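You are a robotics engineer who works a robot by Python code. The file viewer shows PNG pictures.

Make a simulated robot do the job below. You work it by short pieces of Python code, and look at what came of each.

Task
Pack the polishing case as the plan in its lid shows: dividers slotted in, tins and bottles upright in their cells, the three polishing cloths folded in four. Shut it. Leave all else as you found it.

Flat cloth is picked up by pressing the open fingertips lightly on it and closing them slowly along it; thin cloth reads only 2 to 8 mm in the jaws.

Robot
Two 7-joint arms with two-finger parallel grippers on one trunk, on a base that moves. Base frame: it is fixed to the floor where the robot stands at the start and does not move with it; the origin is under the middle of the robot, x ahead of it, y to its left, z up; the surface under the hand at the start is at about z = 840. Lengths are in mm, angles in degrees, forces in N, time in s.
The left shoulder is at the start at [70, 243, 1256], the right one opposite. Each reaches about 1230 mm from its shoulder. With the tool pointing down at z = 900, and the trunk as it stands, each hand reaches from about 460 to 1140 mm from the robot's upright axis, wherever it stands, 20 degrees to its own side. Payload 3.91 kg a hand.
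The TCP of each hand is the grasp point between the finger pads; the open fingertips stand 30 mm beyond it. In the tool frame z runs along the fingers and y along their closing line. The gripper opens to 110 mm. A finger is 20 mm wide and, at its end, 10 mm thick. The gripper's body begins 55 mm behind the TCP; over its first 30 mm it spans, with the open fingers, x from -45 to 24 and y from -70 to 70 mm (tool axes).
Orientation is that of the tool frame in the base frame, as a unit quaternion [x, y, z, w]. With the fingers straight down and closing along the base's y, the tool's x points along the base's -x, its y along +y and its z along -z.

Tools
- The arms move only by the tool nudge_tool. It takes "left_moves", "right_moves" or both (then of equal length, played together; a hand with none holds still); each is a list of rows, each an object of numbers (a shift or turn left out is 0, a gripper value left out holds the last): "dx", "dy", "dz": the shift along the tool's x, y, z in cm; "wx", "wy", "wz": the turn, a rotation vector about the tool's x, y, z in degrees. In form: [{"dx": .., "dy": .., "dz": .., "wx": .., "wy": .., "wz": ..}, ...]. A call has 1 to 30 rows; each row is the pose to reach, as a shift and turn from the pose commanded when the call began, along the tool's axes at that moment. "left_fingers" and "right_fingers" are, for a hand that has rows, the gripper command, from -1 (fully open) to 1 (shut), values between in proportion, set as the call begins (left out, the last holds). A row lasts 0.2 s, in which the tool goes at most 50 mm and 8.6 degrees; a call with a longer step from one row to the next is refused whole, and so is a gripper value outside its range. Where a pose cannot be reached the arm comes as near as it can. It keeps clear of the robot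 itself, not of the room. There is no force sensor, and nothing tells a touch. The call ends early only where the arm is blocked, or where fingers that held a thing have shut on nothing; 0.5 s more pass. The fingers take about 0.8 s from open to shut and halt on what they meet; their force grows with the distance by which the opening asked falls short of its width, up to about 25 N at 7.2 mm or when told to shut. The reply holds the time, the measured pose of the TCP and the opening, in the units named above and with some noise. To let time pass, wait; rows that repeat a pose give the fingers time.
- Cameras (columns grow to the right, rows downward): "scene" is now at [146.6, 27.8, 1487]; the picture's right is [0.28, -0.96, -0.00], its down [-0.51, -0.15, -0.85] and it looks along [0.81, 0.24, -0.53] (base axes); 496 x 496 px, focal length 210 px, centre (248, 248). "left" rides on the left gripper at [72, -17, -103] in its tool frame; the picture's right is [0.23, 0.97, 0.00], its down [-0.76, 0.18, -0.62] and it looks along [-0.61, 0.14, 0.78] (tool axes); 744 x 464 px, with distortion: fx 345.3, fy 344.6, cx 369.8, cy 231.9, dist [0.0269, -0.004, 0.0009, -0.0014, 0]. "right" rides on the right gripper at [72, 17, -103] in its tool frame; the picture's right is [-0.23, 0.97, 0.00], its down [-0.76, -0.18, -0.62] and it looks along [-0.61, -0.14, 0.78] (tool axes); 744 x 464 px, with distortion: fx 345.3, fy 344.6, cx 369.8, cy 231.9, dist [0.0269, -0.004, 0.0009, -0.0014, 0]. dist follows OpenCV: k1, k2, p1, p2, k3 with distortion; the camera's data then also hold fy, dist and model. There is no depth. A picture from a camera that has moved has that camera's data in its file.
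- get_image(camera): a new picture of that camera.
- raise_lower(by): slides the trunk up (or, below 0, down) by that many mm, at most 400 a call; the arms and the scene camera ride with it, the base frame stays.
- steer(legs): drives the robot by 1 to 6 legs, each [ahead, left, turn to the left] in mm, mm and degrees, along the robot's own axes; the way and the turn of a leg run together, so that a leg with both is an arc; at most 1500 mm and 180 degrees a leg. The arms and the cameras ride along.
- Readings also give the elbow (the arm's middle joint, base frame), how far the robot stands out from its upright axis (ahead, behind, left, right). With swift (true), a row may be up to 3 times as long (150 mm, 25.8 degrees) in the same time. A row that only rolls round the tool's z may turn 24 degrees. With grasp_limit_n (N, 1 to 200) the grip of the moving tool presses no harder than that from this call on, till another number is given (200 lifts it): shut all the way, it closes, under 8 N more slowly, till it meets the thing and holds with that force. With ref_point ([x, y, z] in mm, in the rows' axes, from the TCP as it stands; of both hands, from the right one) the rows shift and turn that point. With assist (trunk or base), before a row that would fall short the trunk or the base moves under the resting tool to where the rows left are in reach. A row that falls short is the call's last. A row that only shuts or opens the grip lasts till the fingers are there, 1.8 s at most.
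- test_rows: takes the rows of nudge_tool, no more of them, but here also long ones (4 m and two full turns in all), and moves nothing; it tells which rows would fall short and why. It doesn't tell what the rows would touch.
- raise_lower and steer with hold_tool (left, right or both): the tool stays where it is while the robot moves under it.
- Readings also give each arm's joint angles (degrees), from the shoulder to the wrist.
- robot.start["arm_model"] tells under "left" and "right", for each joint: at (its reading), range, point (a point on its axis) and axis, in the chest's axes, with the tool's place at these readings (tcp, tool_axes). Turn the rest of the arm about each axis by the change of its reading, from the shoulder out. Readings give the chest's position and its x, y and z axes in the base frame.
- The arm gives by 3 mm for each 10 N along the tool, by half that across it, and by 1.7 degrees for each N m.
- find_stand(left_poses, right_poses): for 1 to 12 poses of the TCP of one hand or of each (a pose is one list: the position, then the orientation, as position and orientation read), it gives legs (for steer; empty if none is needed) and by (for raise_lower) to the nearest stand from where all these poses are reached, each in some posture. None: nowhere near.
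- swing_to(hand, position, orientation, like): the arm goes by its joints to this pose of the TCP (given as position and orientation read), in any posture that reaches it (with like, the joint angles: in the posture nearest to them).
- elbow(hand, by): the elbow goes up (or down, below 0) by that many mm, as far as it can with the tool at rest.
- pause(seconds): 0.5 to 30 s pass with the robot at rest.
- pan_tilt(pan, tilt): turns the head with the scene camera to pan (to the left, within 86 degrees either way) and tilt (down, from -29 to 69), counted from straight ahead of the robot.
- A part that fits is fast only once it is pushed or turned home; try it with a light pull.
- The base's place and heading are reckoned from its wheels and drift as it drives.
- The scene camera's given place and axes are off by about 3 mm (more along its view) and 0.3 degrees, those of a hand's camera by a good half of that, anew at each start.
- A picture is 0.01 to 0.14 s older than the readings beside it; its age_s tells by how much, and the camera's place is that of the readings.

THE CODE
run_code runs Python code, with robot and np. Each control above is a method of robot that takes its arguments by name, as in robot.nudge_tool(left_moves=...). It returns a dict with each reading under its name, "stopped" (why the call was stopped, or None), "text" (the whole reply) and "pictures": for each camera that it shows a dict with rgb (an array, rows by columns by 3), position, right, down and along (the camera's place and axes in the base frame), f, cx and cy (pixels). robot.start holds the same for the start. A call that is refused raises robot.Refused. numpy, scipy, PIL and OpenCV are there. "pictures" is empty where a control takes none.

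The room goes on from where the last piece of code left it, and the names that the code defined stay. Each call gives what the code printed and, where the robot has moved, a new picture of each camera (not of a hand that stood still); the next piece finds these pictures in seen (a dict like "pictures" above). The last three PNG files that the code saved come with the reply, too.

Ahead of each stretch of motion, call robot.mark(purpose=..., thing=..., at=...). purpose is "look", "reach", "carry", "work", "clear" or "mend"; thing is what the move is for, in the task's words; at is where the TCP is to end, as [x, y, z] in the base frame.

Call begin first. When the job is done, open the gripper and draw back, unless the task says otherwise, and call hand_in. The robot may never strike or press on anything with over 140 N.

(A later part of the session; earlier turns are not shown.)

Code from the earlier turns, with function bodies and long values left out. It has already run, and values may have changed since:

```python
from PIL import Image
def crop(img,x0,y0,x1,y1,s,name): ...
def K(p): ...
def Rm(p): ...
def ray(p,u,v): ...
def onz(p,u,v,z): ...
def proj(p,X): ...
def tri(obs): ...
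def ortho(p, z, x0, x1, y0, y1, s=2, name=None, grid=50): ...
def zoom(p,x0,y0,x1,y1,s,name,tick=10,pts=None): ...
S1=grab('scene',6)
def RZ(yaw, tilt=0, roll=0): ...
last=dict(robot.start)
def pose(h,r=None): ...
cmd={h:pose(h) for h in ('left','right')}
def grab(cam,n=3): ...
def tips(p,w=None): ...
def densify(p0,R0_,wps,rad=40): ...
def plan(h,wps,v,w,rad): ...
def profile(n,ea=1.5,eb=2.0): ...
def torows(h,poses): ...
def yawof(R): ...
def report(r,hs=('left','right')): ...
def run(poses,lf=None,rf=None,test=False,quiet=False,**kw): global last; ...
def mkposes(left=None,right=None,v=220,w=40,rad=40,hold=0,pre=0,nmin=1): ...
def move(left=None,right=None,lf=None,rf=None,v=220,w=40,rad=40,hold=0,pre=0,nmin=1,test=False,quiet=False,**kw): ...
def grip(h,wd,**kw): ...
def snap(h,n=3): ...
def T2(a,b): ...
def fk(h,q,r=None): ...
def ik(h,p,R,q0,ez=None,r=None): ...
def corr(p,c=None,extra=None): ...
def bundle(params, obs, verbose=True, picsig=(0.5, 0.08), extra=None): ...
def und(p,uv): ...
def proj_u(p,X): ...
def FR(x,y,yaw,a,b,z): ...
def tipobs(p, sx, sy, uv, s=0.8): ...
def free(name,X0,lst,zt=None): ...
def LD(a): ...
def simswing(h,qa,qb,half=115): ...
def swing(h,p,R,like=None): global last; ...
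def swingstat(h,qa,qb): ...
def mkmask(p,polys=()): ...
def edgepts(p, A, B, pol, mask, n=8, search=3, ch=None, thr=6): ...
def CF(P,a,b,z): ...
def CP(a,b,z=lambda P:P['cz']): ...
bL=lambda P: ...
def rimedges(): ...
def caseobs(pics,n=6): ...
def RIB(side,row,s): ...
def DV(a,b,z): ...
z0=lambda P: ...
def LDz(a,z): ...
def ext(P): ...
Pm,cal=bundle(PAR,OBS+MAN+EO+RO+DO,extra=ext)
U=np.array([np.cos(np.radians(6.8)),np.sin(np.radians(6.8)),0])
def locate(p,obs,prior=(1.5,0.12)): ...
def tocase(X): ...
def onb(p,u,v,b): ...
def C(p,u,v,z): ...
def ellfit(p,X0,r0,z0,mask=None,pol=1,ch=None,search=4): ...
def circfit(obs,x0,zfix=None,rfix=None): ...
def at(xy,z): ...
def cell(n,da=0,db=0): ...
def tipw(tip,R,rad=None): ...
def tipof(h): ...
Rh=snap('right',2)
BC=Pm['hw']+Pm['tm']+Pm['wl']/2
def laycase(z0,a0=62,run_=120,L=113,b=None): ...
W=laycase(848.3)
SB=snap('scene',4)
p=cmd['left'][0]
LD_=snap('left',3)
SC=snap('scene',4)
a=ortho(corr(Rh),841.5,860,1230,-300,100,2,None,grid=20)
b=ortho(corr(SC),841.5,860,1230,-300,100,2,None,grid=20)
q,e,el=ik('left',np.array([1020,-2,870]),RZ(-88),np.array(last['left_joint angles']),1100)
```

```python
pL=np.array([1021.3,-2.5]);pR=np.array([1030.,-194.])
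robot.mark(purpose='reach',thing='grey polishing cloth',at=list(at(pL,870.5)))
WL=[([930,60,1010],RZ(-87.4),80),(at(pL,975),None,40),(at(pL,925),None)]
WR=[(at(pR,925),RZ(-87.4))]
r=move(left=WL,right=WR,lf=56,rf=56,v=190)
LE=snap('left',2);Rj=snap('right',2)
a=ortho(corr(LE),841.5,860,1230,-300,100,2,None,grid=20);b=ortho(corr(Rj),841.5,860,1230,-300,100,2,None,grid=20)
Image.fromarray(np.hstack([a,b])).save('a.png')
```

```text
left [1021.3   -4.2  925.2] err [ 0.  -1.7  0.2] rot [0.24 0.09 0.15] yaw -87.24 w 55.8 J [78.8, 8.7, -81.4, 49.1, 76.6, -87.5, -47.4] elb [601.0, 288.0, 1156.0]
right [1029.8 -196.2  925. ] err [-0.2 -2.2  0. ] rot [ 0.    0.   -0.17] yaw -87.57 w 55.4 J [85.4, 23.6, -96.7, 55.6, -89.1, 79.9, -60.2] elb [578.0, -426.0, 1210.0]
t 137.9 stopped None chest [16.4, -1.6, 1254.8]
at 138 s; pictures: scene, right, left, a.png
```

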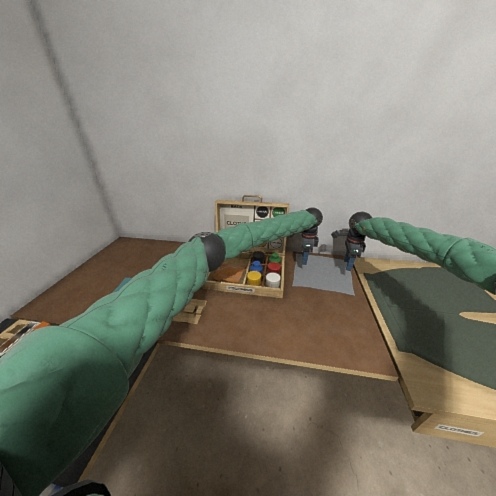

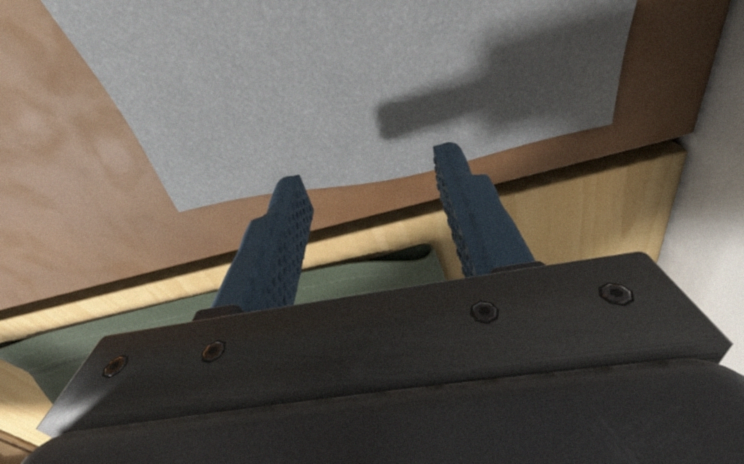

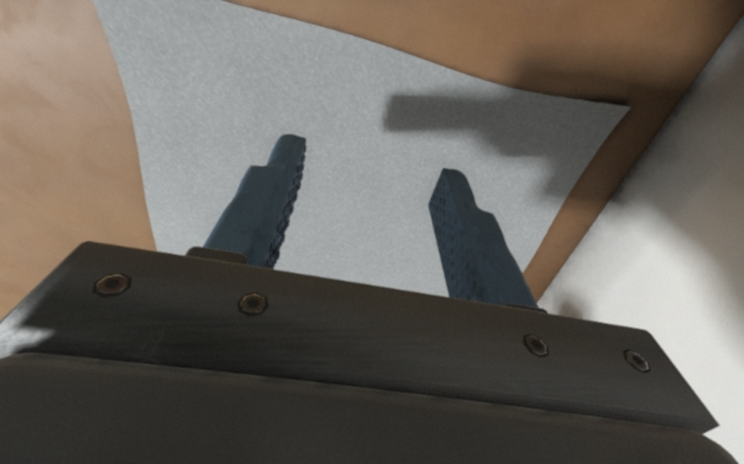

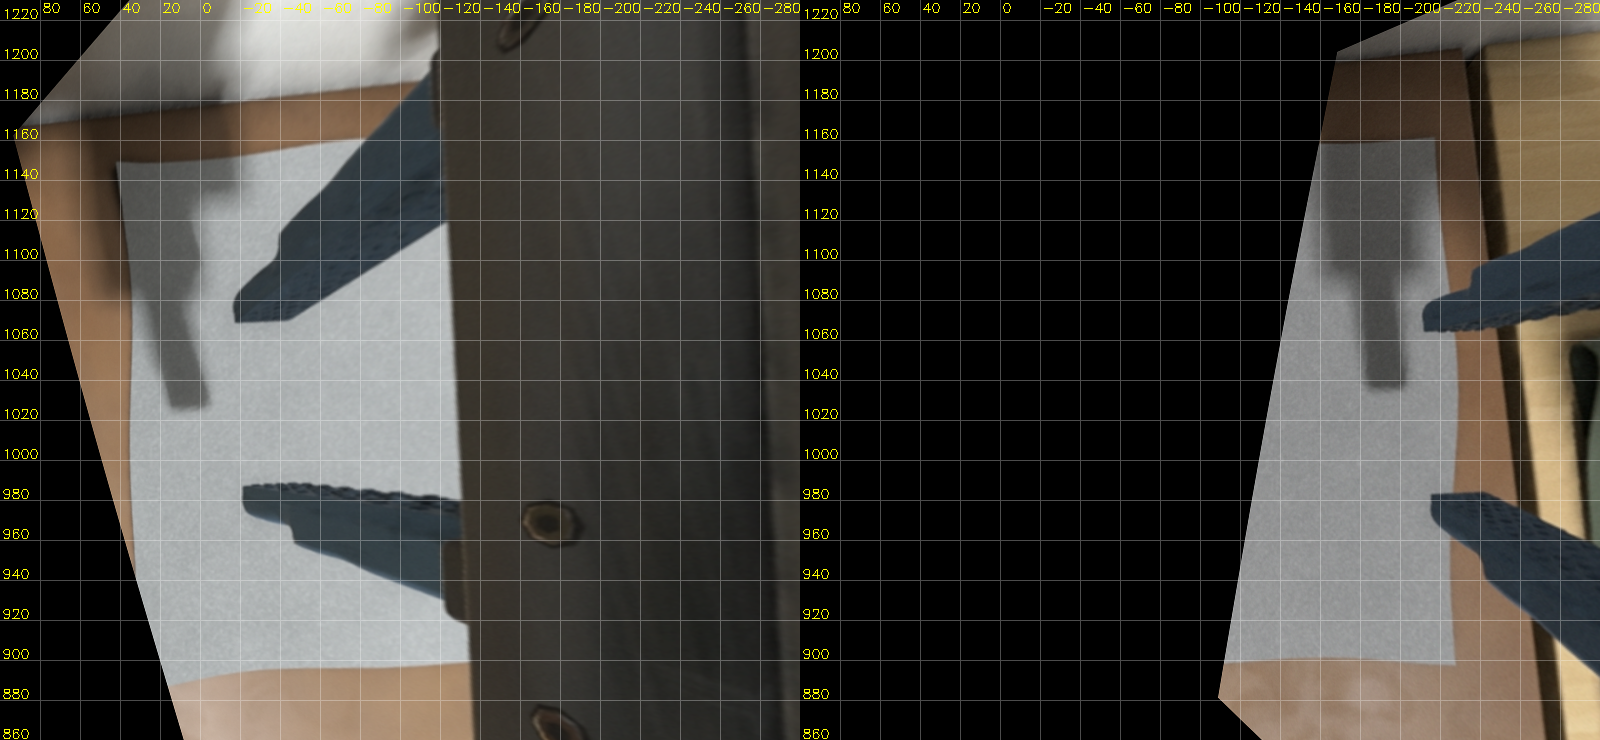

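```python
r=move(left=[(at(pL,870.0)+[0,1,0],None)],right=[(at(pR,869.8)+[0,1,0],None)],v=80)
robot.mark(purpose='work',thing='grey polishing cloth: pinch and fold in half',at=list(at(pL,871)))
r=run({'left':[cmd['left']],'right':[cmd['right']]},lf=0,rf=0,grasp_limit_n=7.5)
LF=snap('left',2);Rk=snap('right',2)
a=ortho(corr(LF),841.5,860,1230,-300,100,2,None,grid=20);b=ortho(corr(Rk),841.5,860,1230,-300,100,2,None,grid=20)
Image.fromarray(np.hstack([a,b])).save('a.png')
```

```text
left [1020.8   -2.9  871.6] err [-0.5 -1.4  1.6] rot [0.16 0.   0.15] yaw -87.25 w 55.8 J [75.8, 7.6, -81.5, 46.2, 74.7, -84.5, -48.9] elb [596.0, 277.0, 1128.0]
right [1030.2 -194.6  871.4] err [ 0.2 -1.6  1.6] rot [ 0.   -0.16 -0.17] yaw -87.57 w 55.4 J [82.3, 22.1, -97.2, 52.7, -90.1, 77.0, -61.4] elb [580.0, -412.0, 1182.0]
t 139.2 stopped None chest [15.5, -1.7, 1255.0]
left [1021.9   -2.7  871.5] err [ 0.6 -1.2  1.5] rot [-0.08 -0.24  0.15] yaw -87.24 w 2.2 J [75.6, 7.5, -81.1, 46.1, 74.5, -84.3, -49.1] elb [595.0, 277.0, 1127.0]
right [1030.9 -194.4  871.6] err [ 0.9 -1.4  1.8] rot [-0.08 -0.24 -0.17] yaw -87.57 w 5.4 J [82.3, 22.0, -97.2, 52.5, -90.2, 77.0, -61.4] elb [580.0, -411.0, 1182.0]
t 143.4 stopped None chest [15.1, -1.3, 1254.9]
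at 143 s; pictures: scene, right, left, a.png
```

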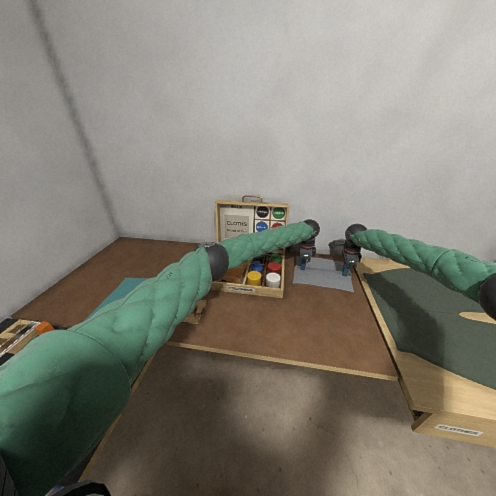

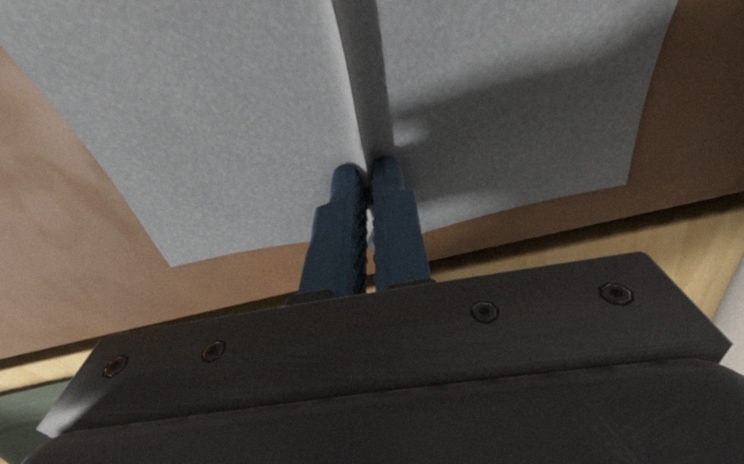

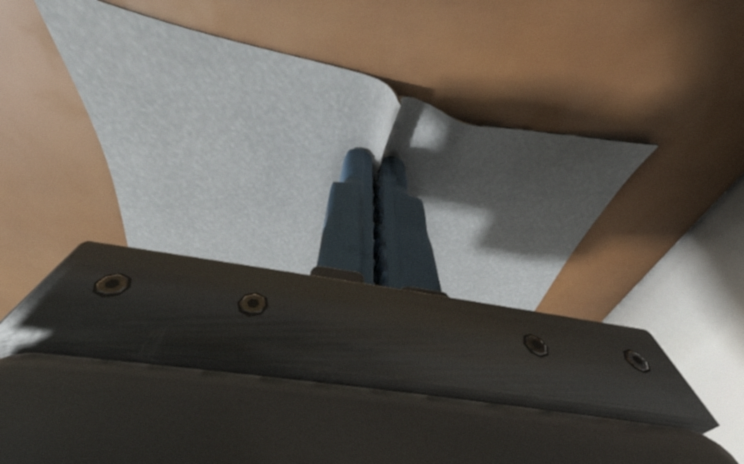

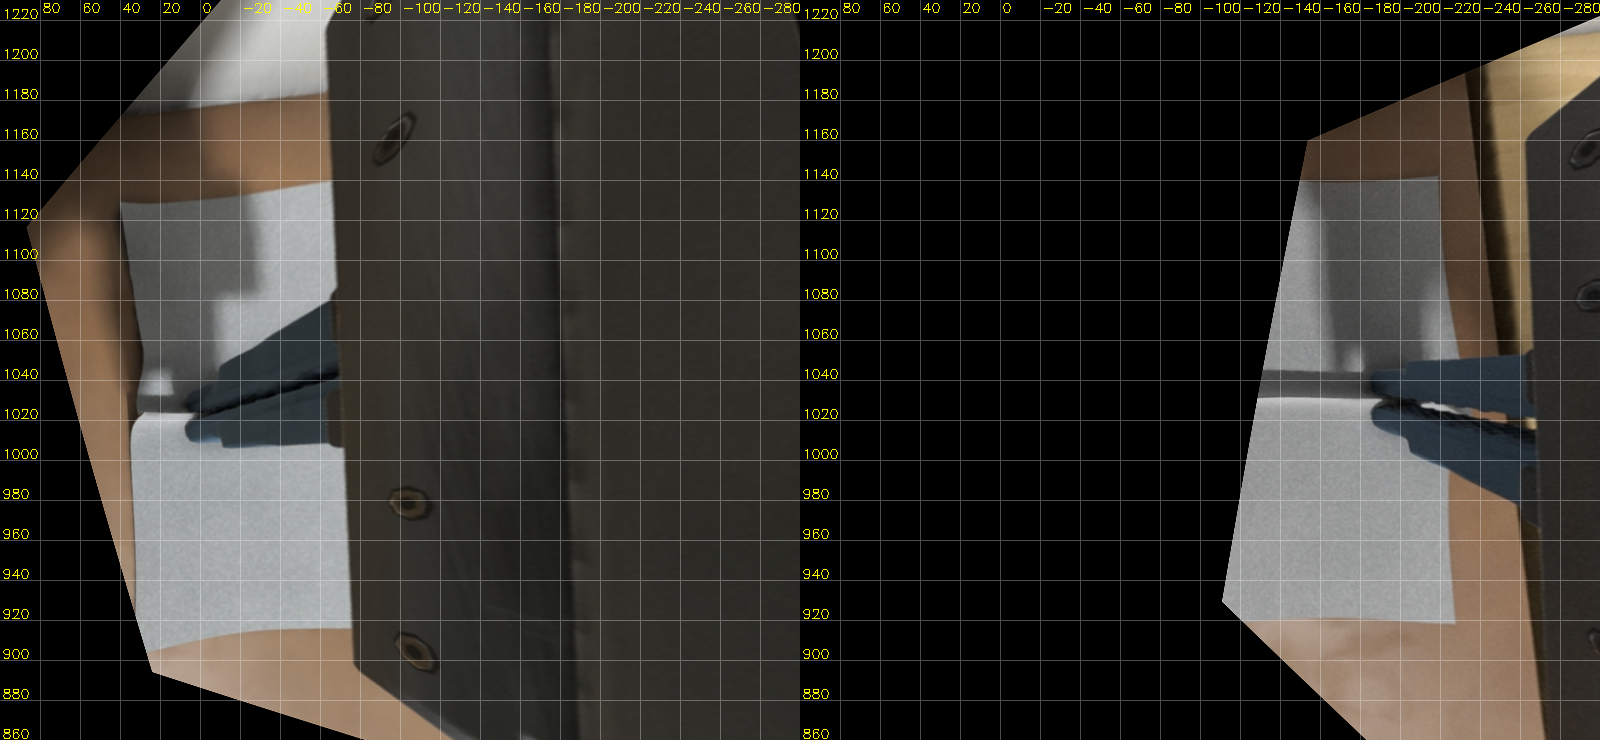

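```python
Ug=np.array([np.cos(np.radians(2.6)),np.sin(np.radians(2.6)),0]);YG=-87.4
pl=cmd['left'][0];pr=cmd['right'][0]
r=move(left=[(at(pl,930),None),(at(pl,1000)-25*Ug,None)],right=[(at(pr,930),None),(at(pr,1000)-25*Ug,None)],v=120)
SD=snap('scene',2)
zoom(SD,280,220,390,330,7,'b.png')
if last['left_gripper_width']>1 and last['right_gripper_width']>1:
    W={}
    for h in ('left','right'):
        t=tipof(h)
        W[h]=[tipw(at(t,948)-14*Ug,RZ(YG,0,3),30),tipw(at(t,866)-112*Ug,RZ(YG,0,17),20),tipw(at(t,851)-130*Ug,RZ(YG,0,20))]
    robot.mark(purpose='work',thing='grey polishing cloth: lay down folded in half',at=list(W['left'][-1][0]))
    r=move(left=W['left'],right=W['right'],v=90)
    SE=snap('scene',3)
    zoom(SE,280,230,390,330,7,'a.png')
```

```text
left [995.5  -2.1 999.8] err [-0.8  0.5 -0.2] rot [ 0.   -0.16  0.15] yaw -87.25 w 2.5 J [81.7, 12.8, -79.7, 58.8, 78.2, -92.2, -42.3] elb [601.0, 327.0, 1185.0]
right [1005.2 -195.   999.4] err [ 0.2 -0.9 -0.6] rot [ 0.16  0.   -0.17] yaw -87.57 w 2.5 J [90.1, 27.3, -96.6, 63.8, -87.5, 83.5, -56.1] elb [567.0, -458.0, 1252.0]
t 146.2 stopped None chest [16.3, -1.5, 1255.1]
left [855.4  -8.4 879. ] err [-0.8  0.6 -0.2] rot [ 0.11 -0.12  0.05] yaw -87.39 w 2.5 J [72.9, 24.8, -87.1, 92.1, 54.6, -79.6, -17.4] elb [555.0, 435.0, 1110.0]
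right [ 865.3 -201.6  878.7] err [ 0.4 -1.1 -0.5] rot [ 0.05  0.12 -0.12] yaw -87.54 w 2.9 J [84.3, 42.4, -102.6, 97.1, -114.9, 62.9, -29.6] elb [491.0, -580.0, 1207.0]
t 149.4 stopped None chest [13.9, -1.9, 1255.9]
at 149 s; pictures: scene, right, left, b.png, a.png
```

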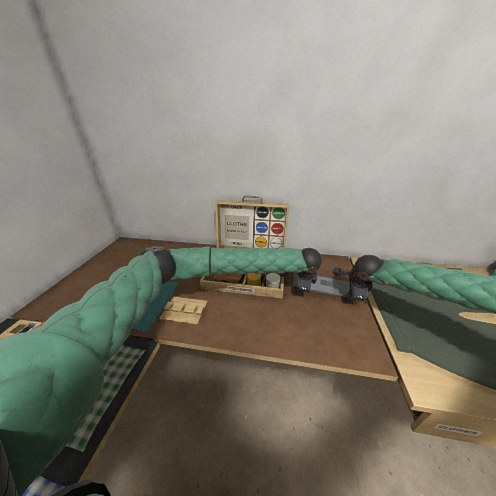

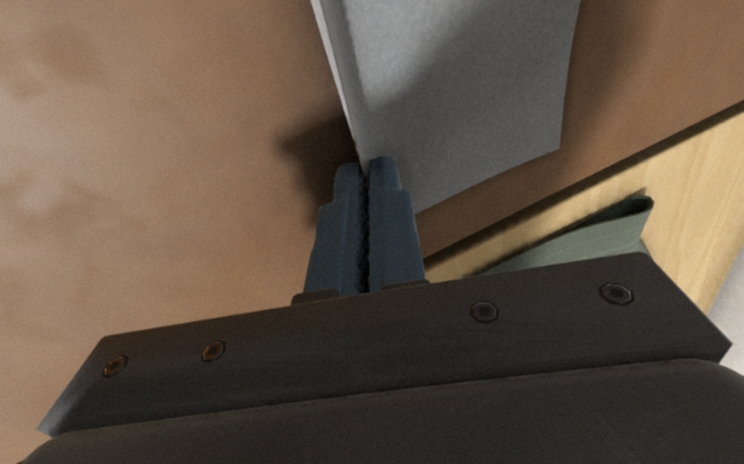

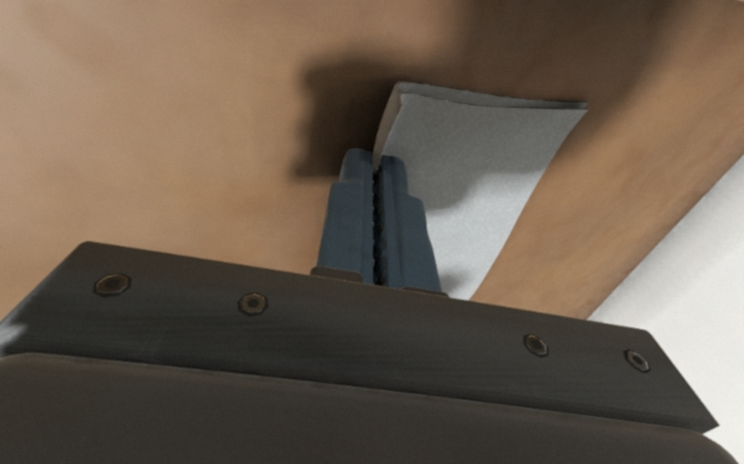

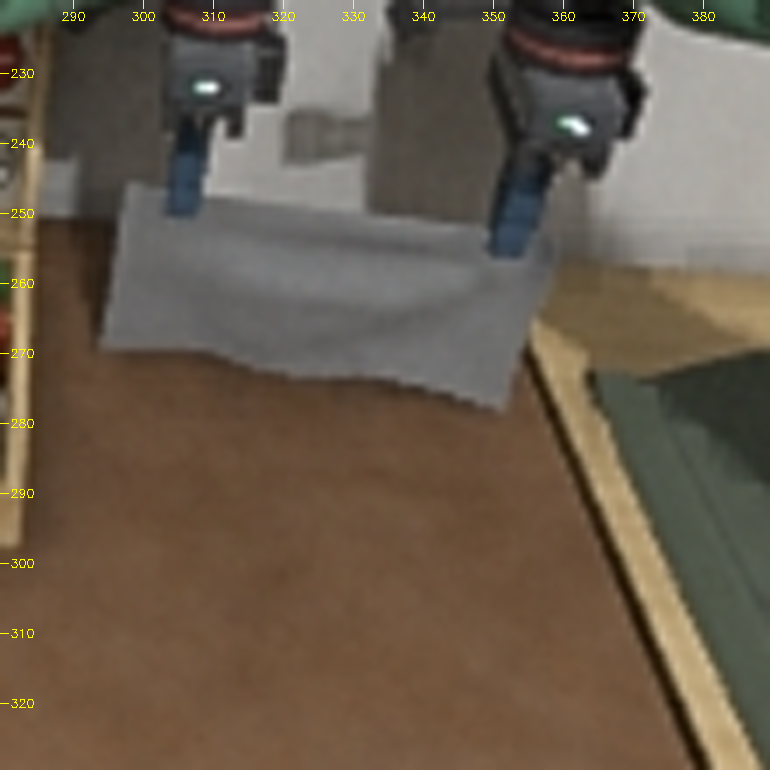

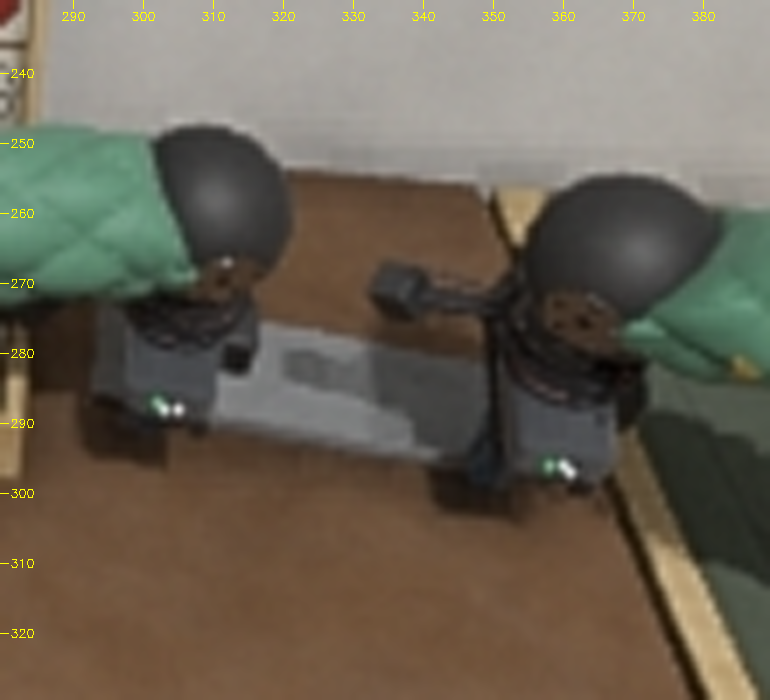

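```python
robot.mark(purpose='clear',thing='grey polishing cloth',at=[912,-103,985])
r=run({h:[(cmd[h][0]+[0,0,1.5],cmd[h][1])]*2 for h in ('left','right')},lf=26,rf=26,grasp_limit_n=200,quiet=True)
pl=cmd['left'][0];pr=cmd['right'][0]
WL=[(pl-12*Ug+[0,0,45],None,15),([865,-25,975],RZ(-65),30),([912,-103,985],RZ(2.6))]
WR=[(pr-12*Ug+[0,0,45],None,15),([790,-250,1000],RZ(-85),60),([680,-250,1030],RZ(-90))]
move(left=WL,right=WR,test=True)
r=move(left=WL,right=WR,v=160,w=42)
LG=snap('left',2);SF=snap('scene',4)
ortho(corr(LG),843,800,1040,-280,80,3,'a.png',grid=20);
ortho(corr(SF),843,800,1040,-280,80,3,'b.png',grid=20);
```

```text
15 rows: every row is in reach
left [ 911.7 -102.4  984.8] err [-0.3  0.6 -0.2] rot [-0.    0.11  0.04] yaw 2.64 w 25.6 J [75.8, 9.4, -73.8, 69.0, 71.5, -97.0, 59.0] elb [595.0, 295.0, 1132.0]
right [ 680.5 -249.6 1028.6] err [ 0.5  0.4 -1.4] rot [ 0.16 -0.32  0.08] yaw -89.92 w 25.6 J [95.3, 55.8, -99.6, 118.5, -90.6, 83.5, -27.6] elb [403.0, -669.0, 1280.0]
t 153.8 stopped None chest [13.6, -3.8, 1254.0]
at 154 s; pictures: scene, right, left, a.png, b.png
```

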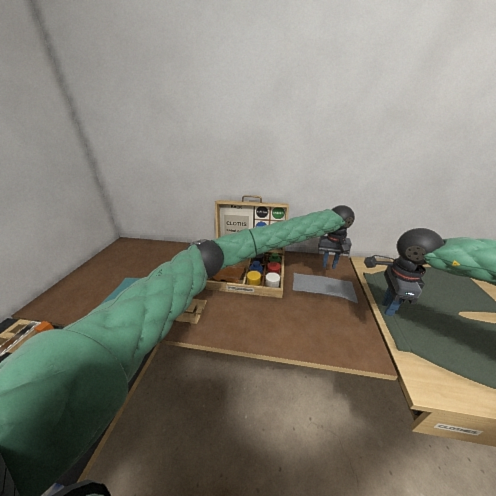

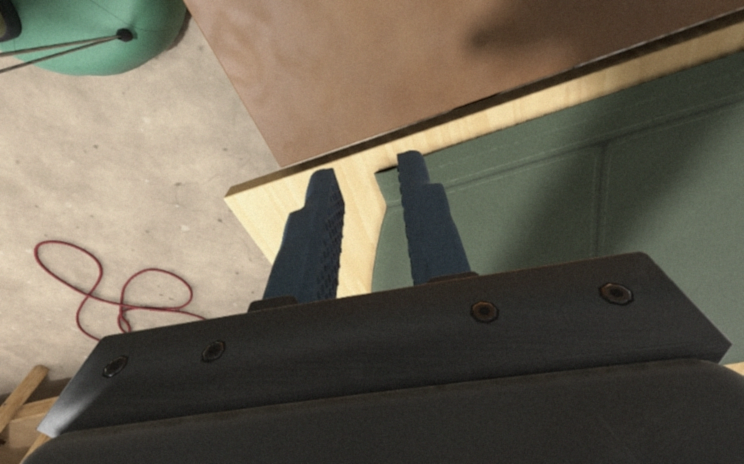

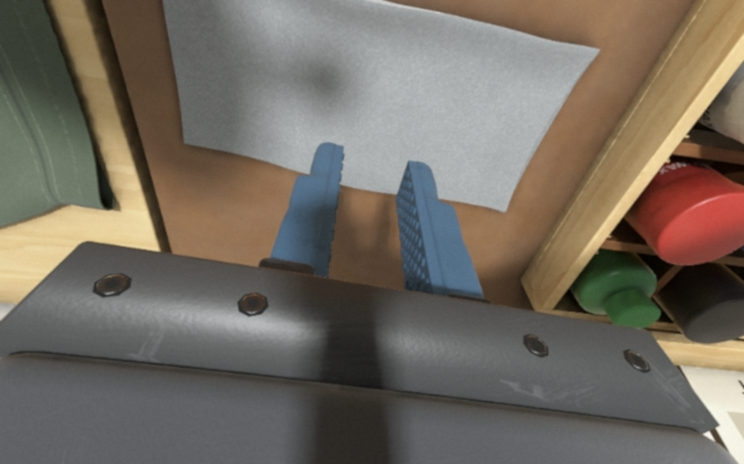

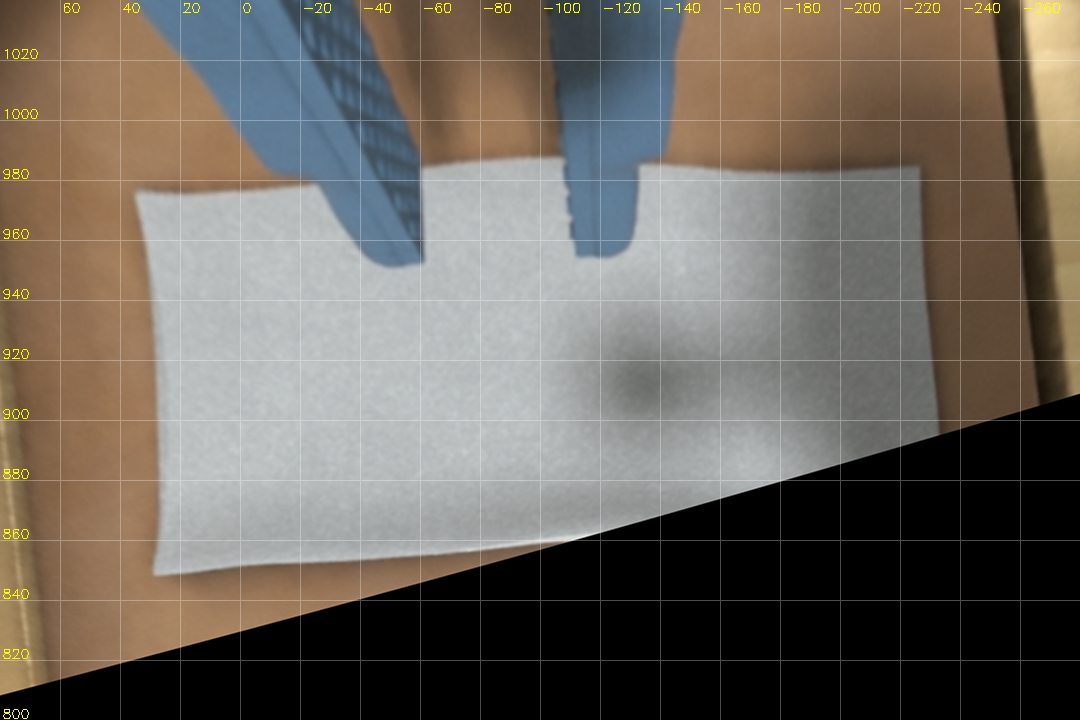

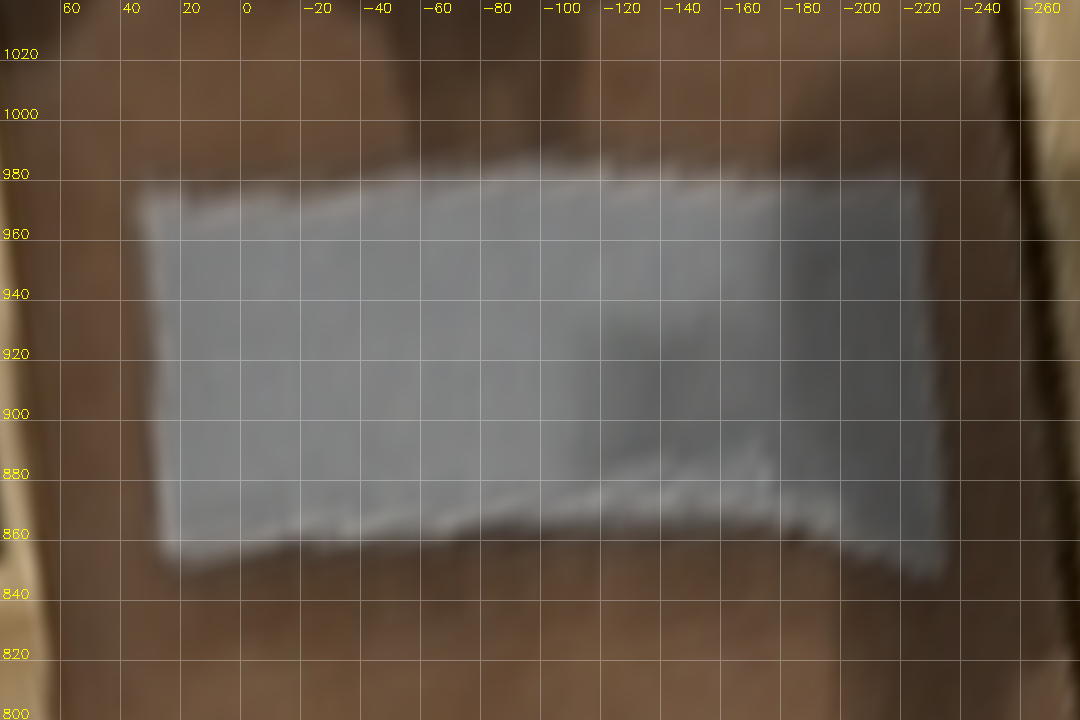

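```python
c2=np.array([925.5,-101.5])
robot.mark(purpose='reach',thing='grey polishing cloth',at=list(at(c2,871)))
r=move(left=[(at(c2,930),RZ(2.3),30),(at(c2,870.8),None)],lf=60,v=100)
robot.mark(purpose='work',thing='grey polishing cloth: pinch and fold in four',at=list(at(c2,871)))
r=grip('left',0,grasp_limit_n=7.5)
LH=snap('left',2);SG=snap('scene',3)
ortho(corr(LH),843,800,1040,-280,80,3,'a.png',grid=20);
zoom(SG,280,250,390,320,8,'b.png')
```

```text
left [ 924.6 -101.   872.2] err [-0.9  0.5  1.4] rot [0.11 0.12 0.34] yaw 2.64 w 59.4 J [70.5, 7.5, -76.4, 62.4, 67.6, -90.0, 55.1] elb [583.0, 277.0, 1083.9]
t 155.8 stopped None chest [13.0, -3.8, 1255.2]
left [ 925.  -100.5  872.5] err [-0.5  1.   1.7] rot [0.23 0.12 0.34] yaw 2.63 w 13.7 J [70.5, 7.5, -76.3, 62.3, 67.5, -90.1, 55.0] elb [583.0, 277.0, 1083.9]
t 159.8 stopped None chest [12.9, -3.8, 1255.1]
at 160 s; pictures: scene, left, a.png, b.png
```

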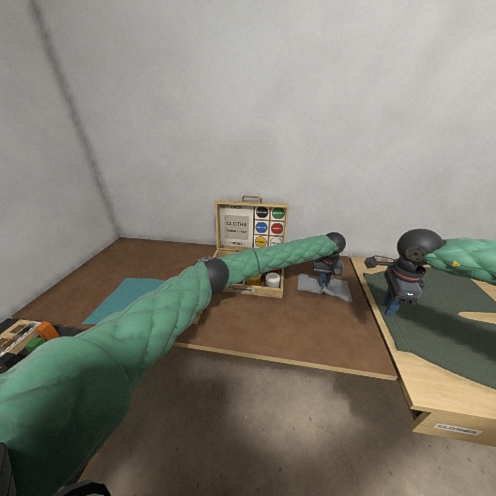

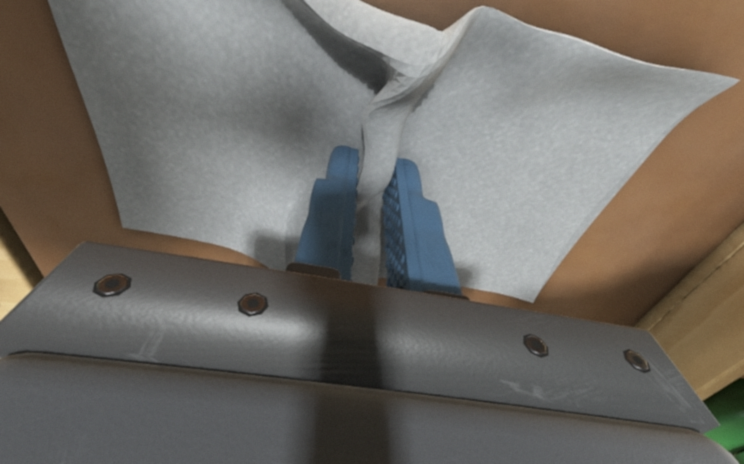

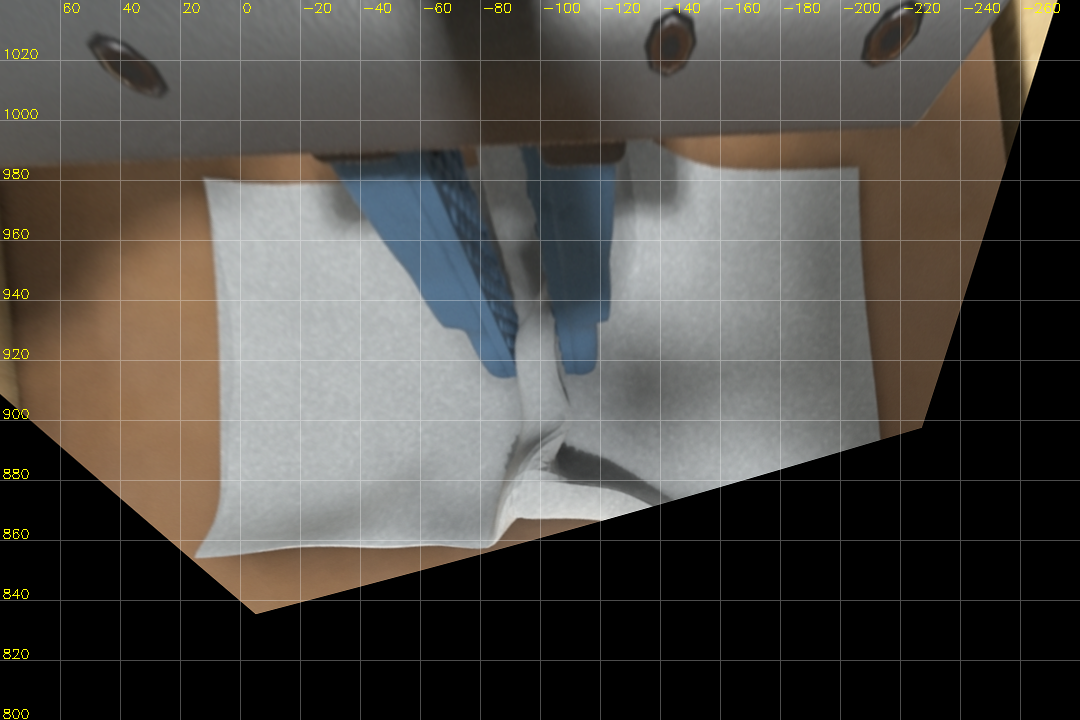

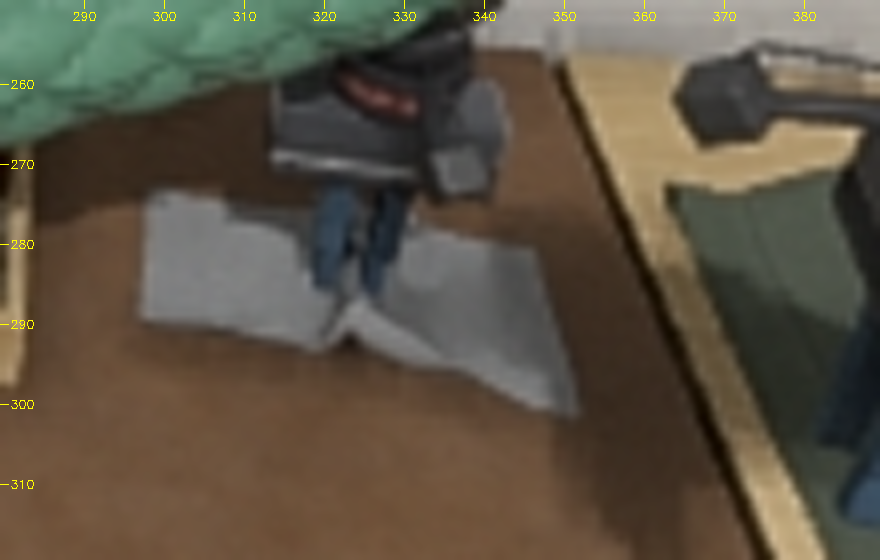

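```python
robot.mark(purpose='carry',thing='grey polishing cloth',at=[870,330,900])
p=cmd['left'][0]
r=move(left=[(at(p,990),None,30),(at(p,1040)+[-10,10,0],RZ(-8))],v=120,lf=0,grasp_limit_n=15)
LI=snap('left',2);SH=snap('scene',4)
zoom(SH,280,220,380,320,9,'a.png')
```

```text
left [ 914.8  -91.3 1039.8] err [-0.7  0.2 -0.2] rot [ 0.22 -0.13 -0.02] yaw -8.02 w 3.6 J [78.7, 10.3, -72.6, 70.1, 73.5, -99.9, 48.6] elb [600.0, 304.0, 1161.0]
t 162.1 stopped None chest [13.7, -3.8, 1254.9]
at 163 s; pictures: scene, left, a.png
```

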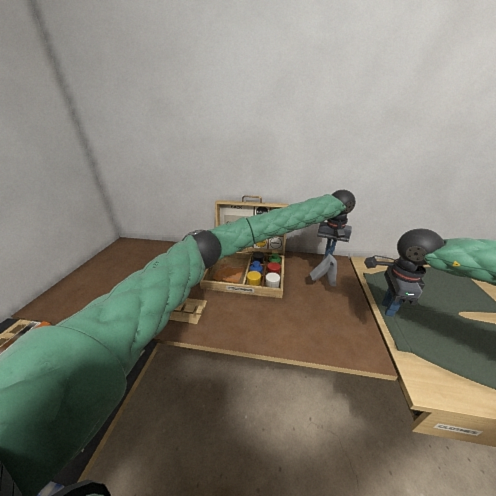

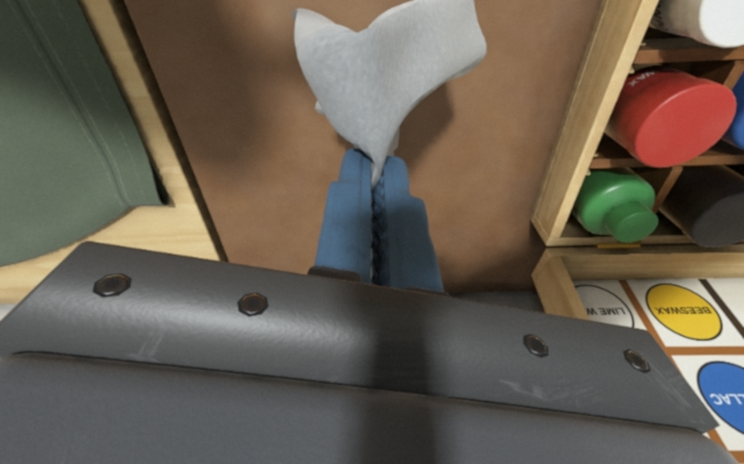

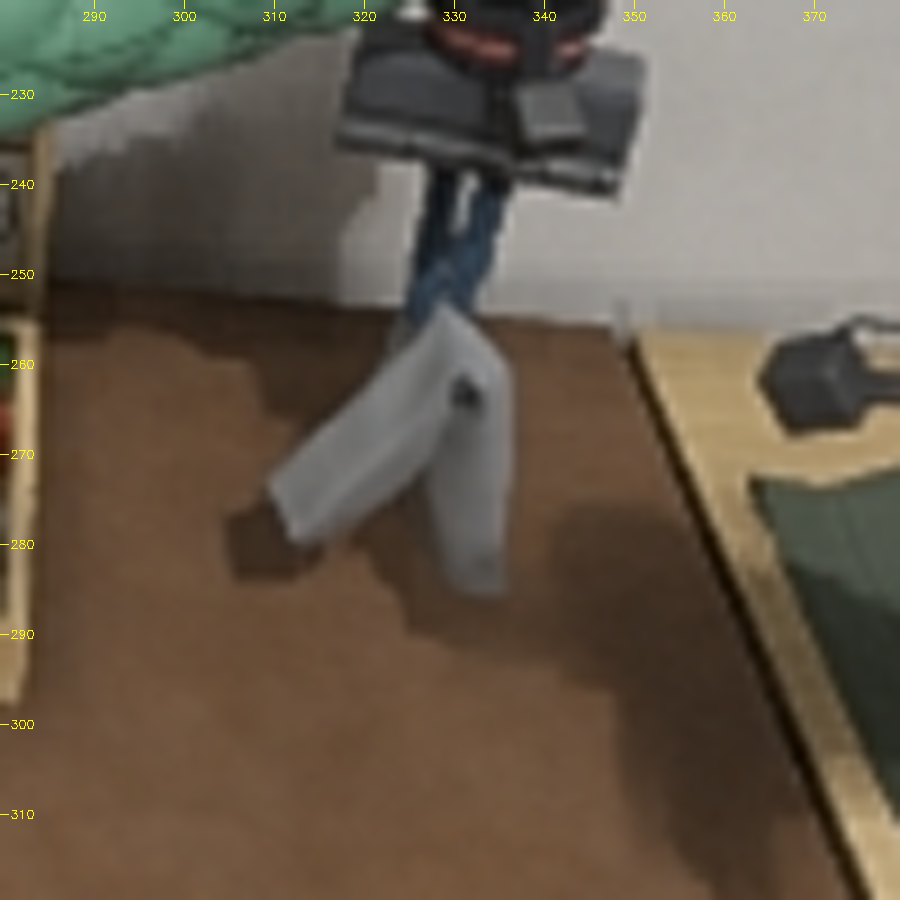

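```python
W=[([870,-30,1090],RZ(-35),60),([850,130,1095],RZ(-83.2))]
r=move(left=W,v=150,w=38)
LJ=snap('left',2);SI=snap('scene',4)
zoom(SI,225,180,315,280,9,'a.png')
```

```text
left [ 849.1  130.5 1095.3] err [-0.9  0.5  0.3] rot [-0.01  0.16  0.01] yaw -83.19 w 3.6 J [80.5, 34.1, -72.1, 92.2, 82.0, -102.4, -27.2] elb [533.0, 516.0, 1189.0]
t 165.5 stopped None chest [12.9, -1.5, 1255.0]
at 166 s; pictures: scene, left, a.png
```

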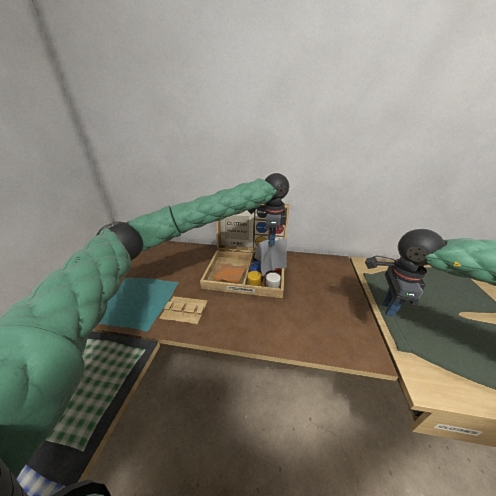

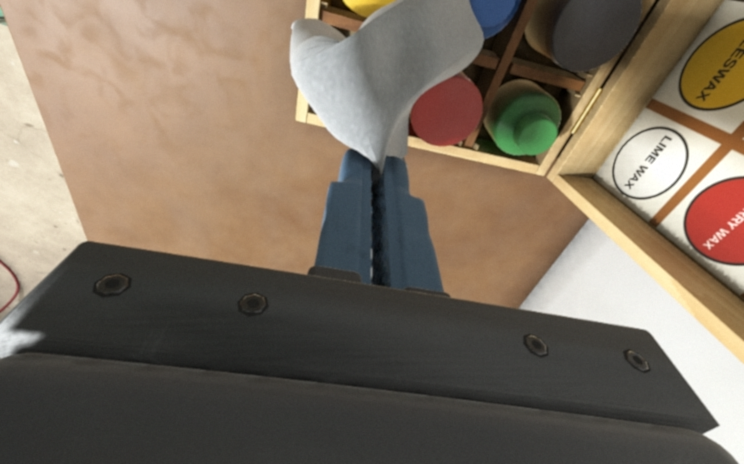

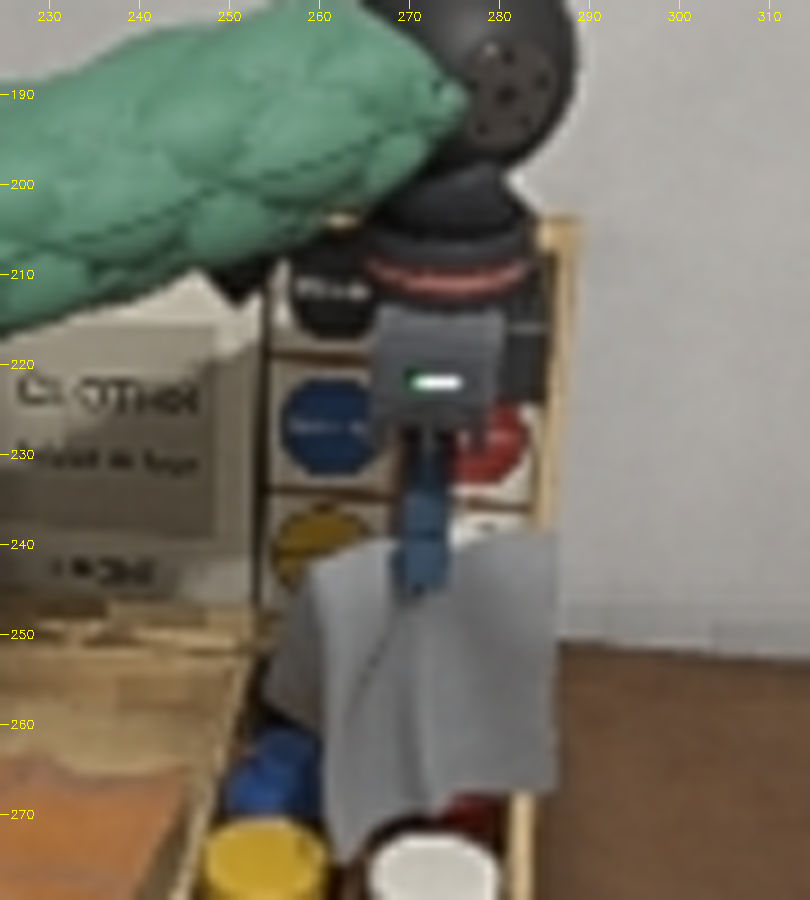

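```python
t=tocase(tipof('left'));print(t)
for a,b in (((296,22),(263,275)),((484,40),(254,257.5)),((470,0),(254,257.5))):
    X,e=tri([(corr(LJ),*a),(corr(SI),*b)]);print((tocase(X)-t).round(0),e)
def ona(p,u,v,a):
    o=tocase(p['position']);d=tocase(p['position']+ray(p,u,v))-o
    return (o+d*(a-o[0])/d[0]).round(1)
for uv in ((286.5,267.5),(286.5,239),(272,270),(259,243)): print(uv,(ona(corr(SI),*uv,t[0])-t).round())
zoom(LJ,260,0,520,200,4,'a.png')
```

```text
[ -67.38455894  -25.47486768 1065.        ]
[ -56.   27. -117.] [array([0.3, 4.5]), array([-0.6,  0.1])]
[  54.   61. -108.] [array([  3.5, -28.4]), array([ 3.2, -0.6])]
[  39.   69. -102.] [array([  1.8, -10.2]), array([ 1.1, -0.1])]
(286.5, 267.5) [  -0.  -67. -110.]
(286.5, 239) [ -0. -55.  24.]
(272, 270) [  -0.   -8. -131.]
(259, 243) [-0. 50. -3.]
at 166 s; pictures: a.png
```

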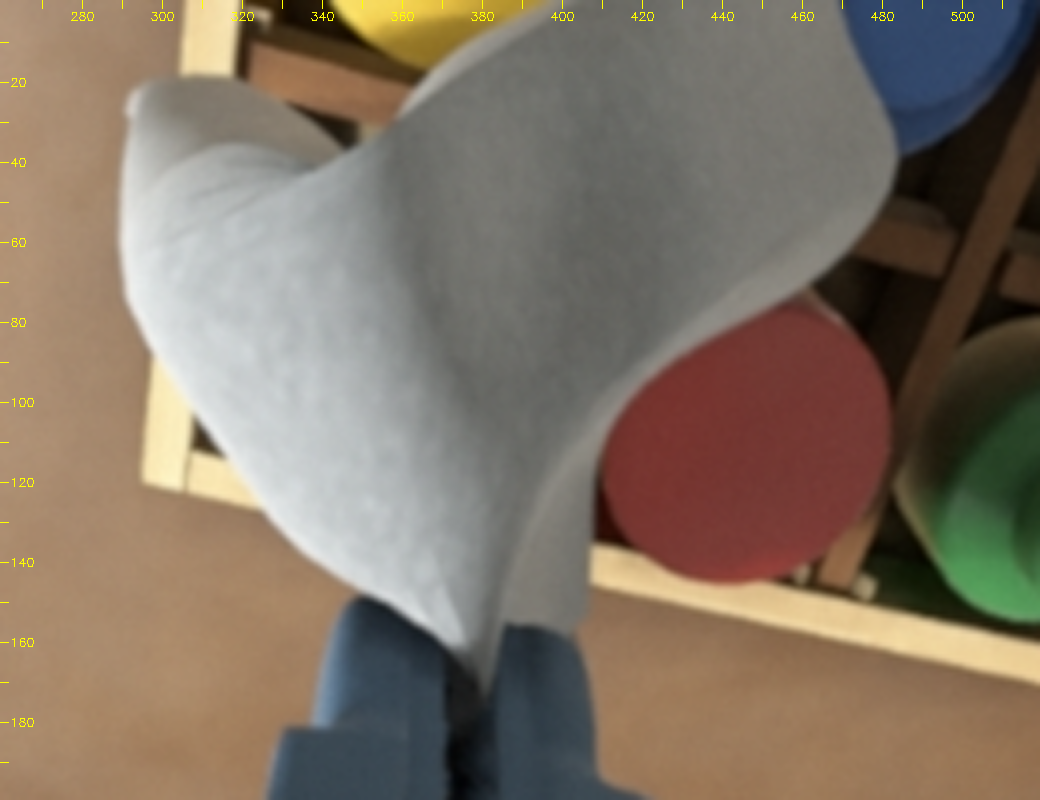

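```python
zoom(LJ,520,130,744,380,4,'a.png')
for uv in ((551,178),(640,268),(741,366)): print(onb(corr(LJ),*uv,-86.5))
for uv in ((562,178),(660,268),(741,342)): print(onb(corr(LJ),*uv,-76.4))
for uv in ((216.7,202.3),(217,248)): print(onb(corr(S1),*uv,bL(Pm)+10))
```

```text
[135.7 -86.5 882.1]
[ 150.8  -86.5 1009.9]
[ 162.5  -86.5 1086.1]
[133.1 -76.4 900.4]
[ 151.8  -76.4 1019.6]
[ 160.8  -76.4 1077.3]
[ 187.5  269.5 1123.6]
[128.  269.5 893.2]
at 166 s; pictures: a.png
```

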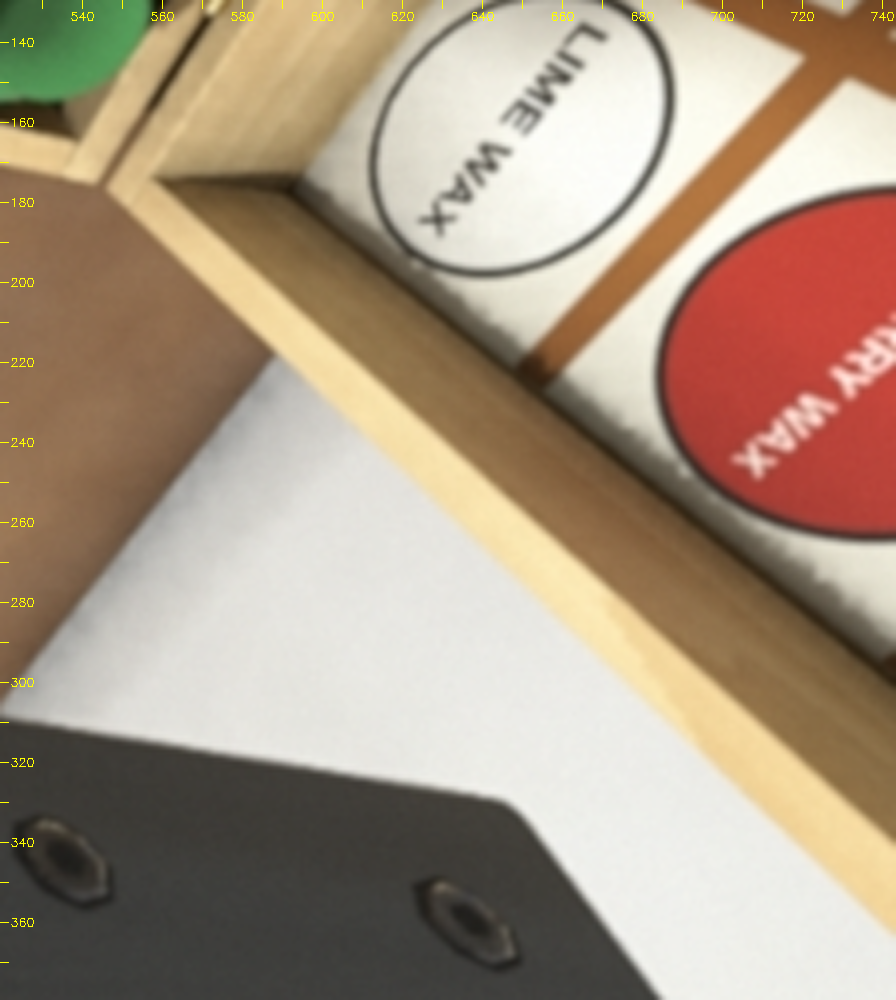

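```python
Y=-83.2
W=[tipw(CF(Pm,-150,90,1060),RZ(Y),50),tipw(CF(Pm,-195,BC,1015),RZ(Y),25),tipw(CF(Pm,-180,BC,975),RZ(Y,0,-4),20),tipw(CF(Pm,-110,BC,940),RZ(Y,0,-12),30),tipw(CF(Pm,-40,BC,915),RZ(Y,0,-14))]
move(left=W+[tipw(CF(Pm,32,BC,880),RZ(Y,0,-12))],test=True)
r=move(left=W,v=110)
LK=snap('left',2);SJ=snap('scene',4)
zoom(SJ,195,230,275,310,10,'a.png')
```

```text
14 rows: every row is in reach
left [860.3 331.1 943.7] err [-0.8  1.2 -0.4] rot [-0.21 -0.26  0.01] yaw -83.25 w 3.6 J [72.4, 44.4, -74.9, 81.4, 86.4, -100.3, -47.1] elb [465.0, 595.0, 1140.0]
t 171.4 stopped None chest [12.5, -0.1, 1254.3]
at 172 s; pictures: scene, left, a.png
```

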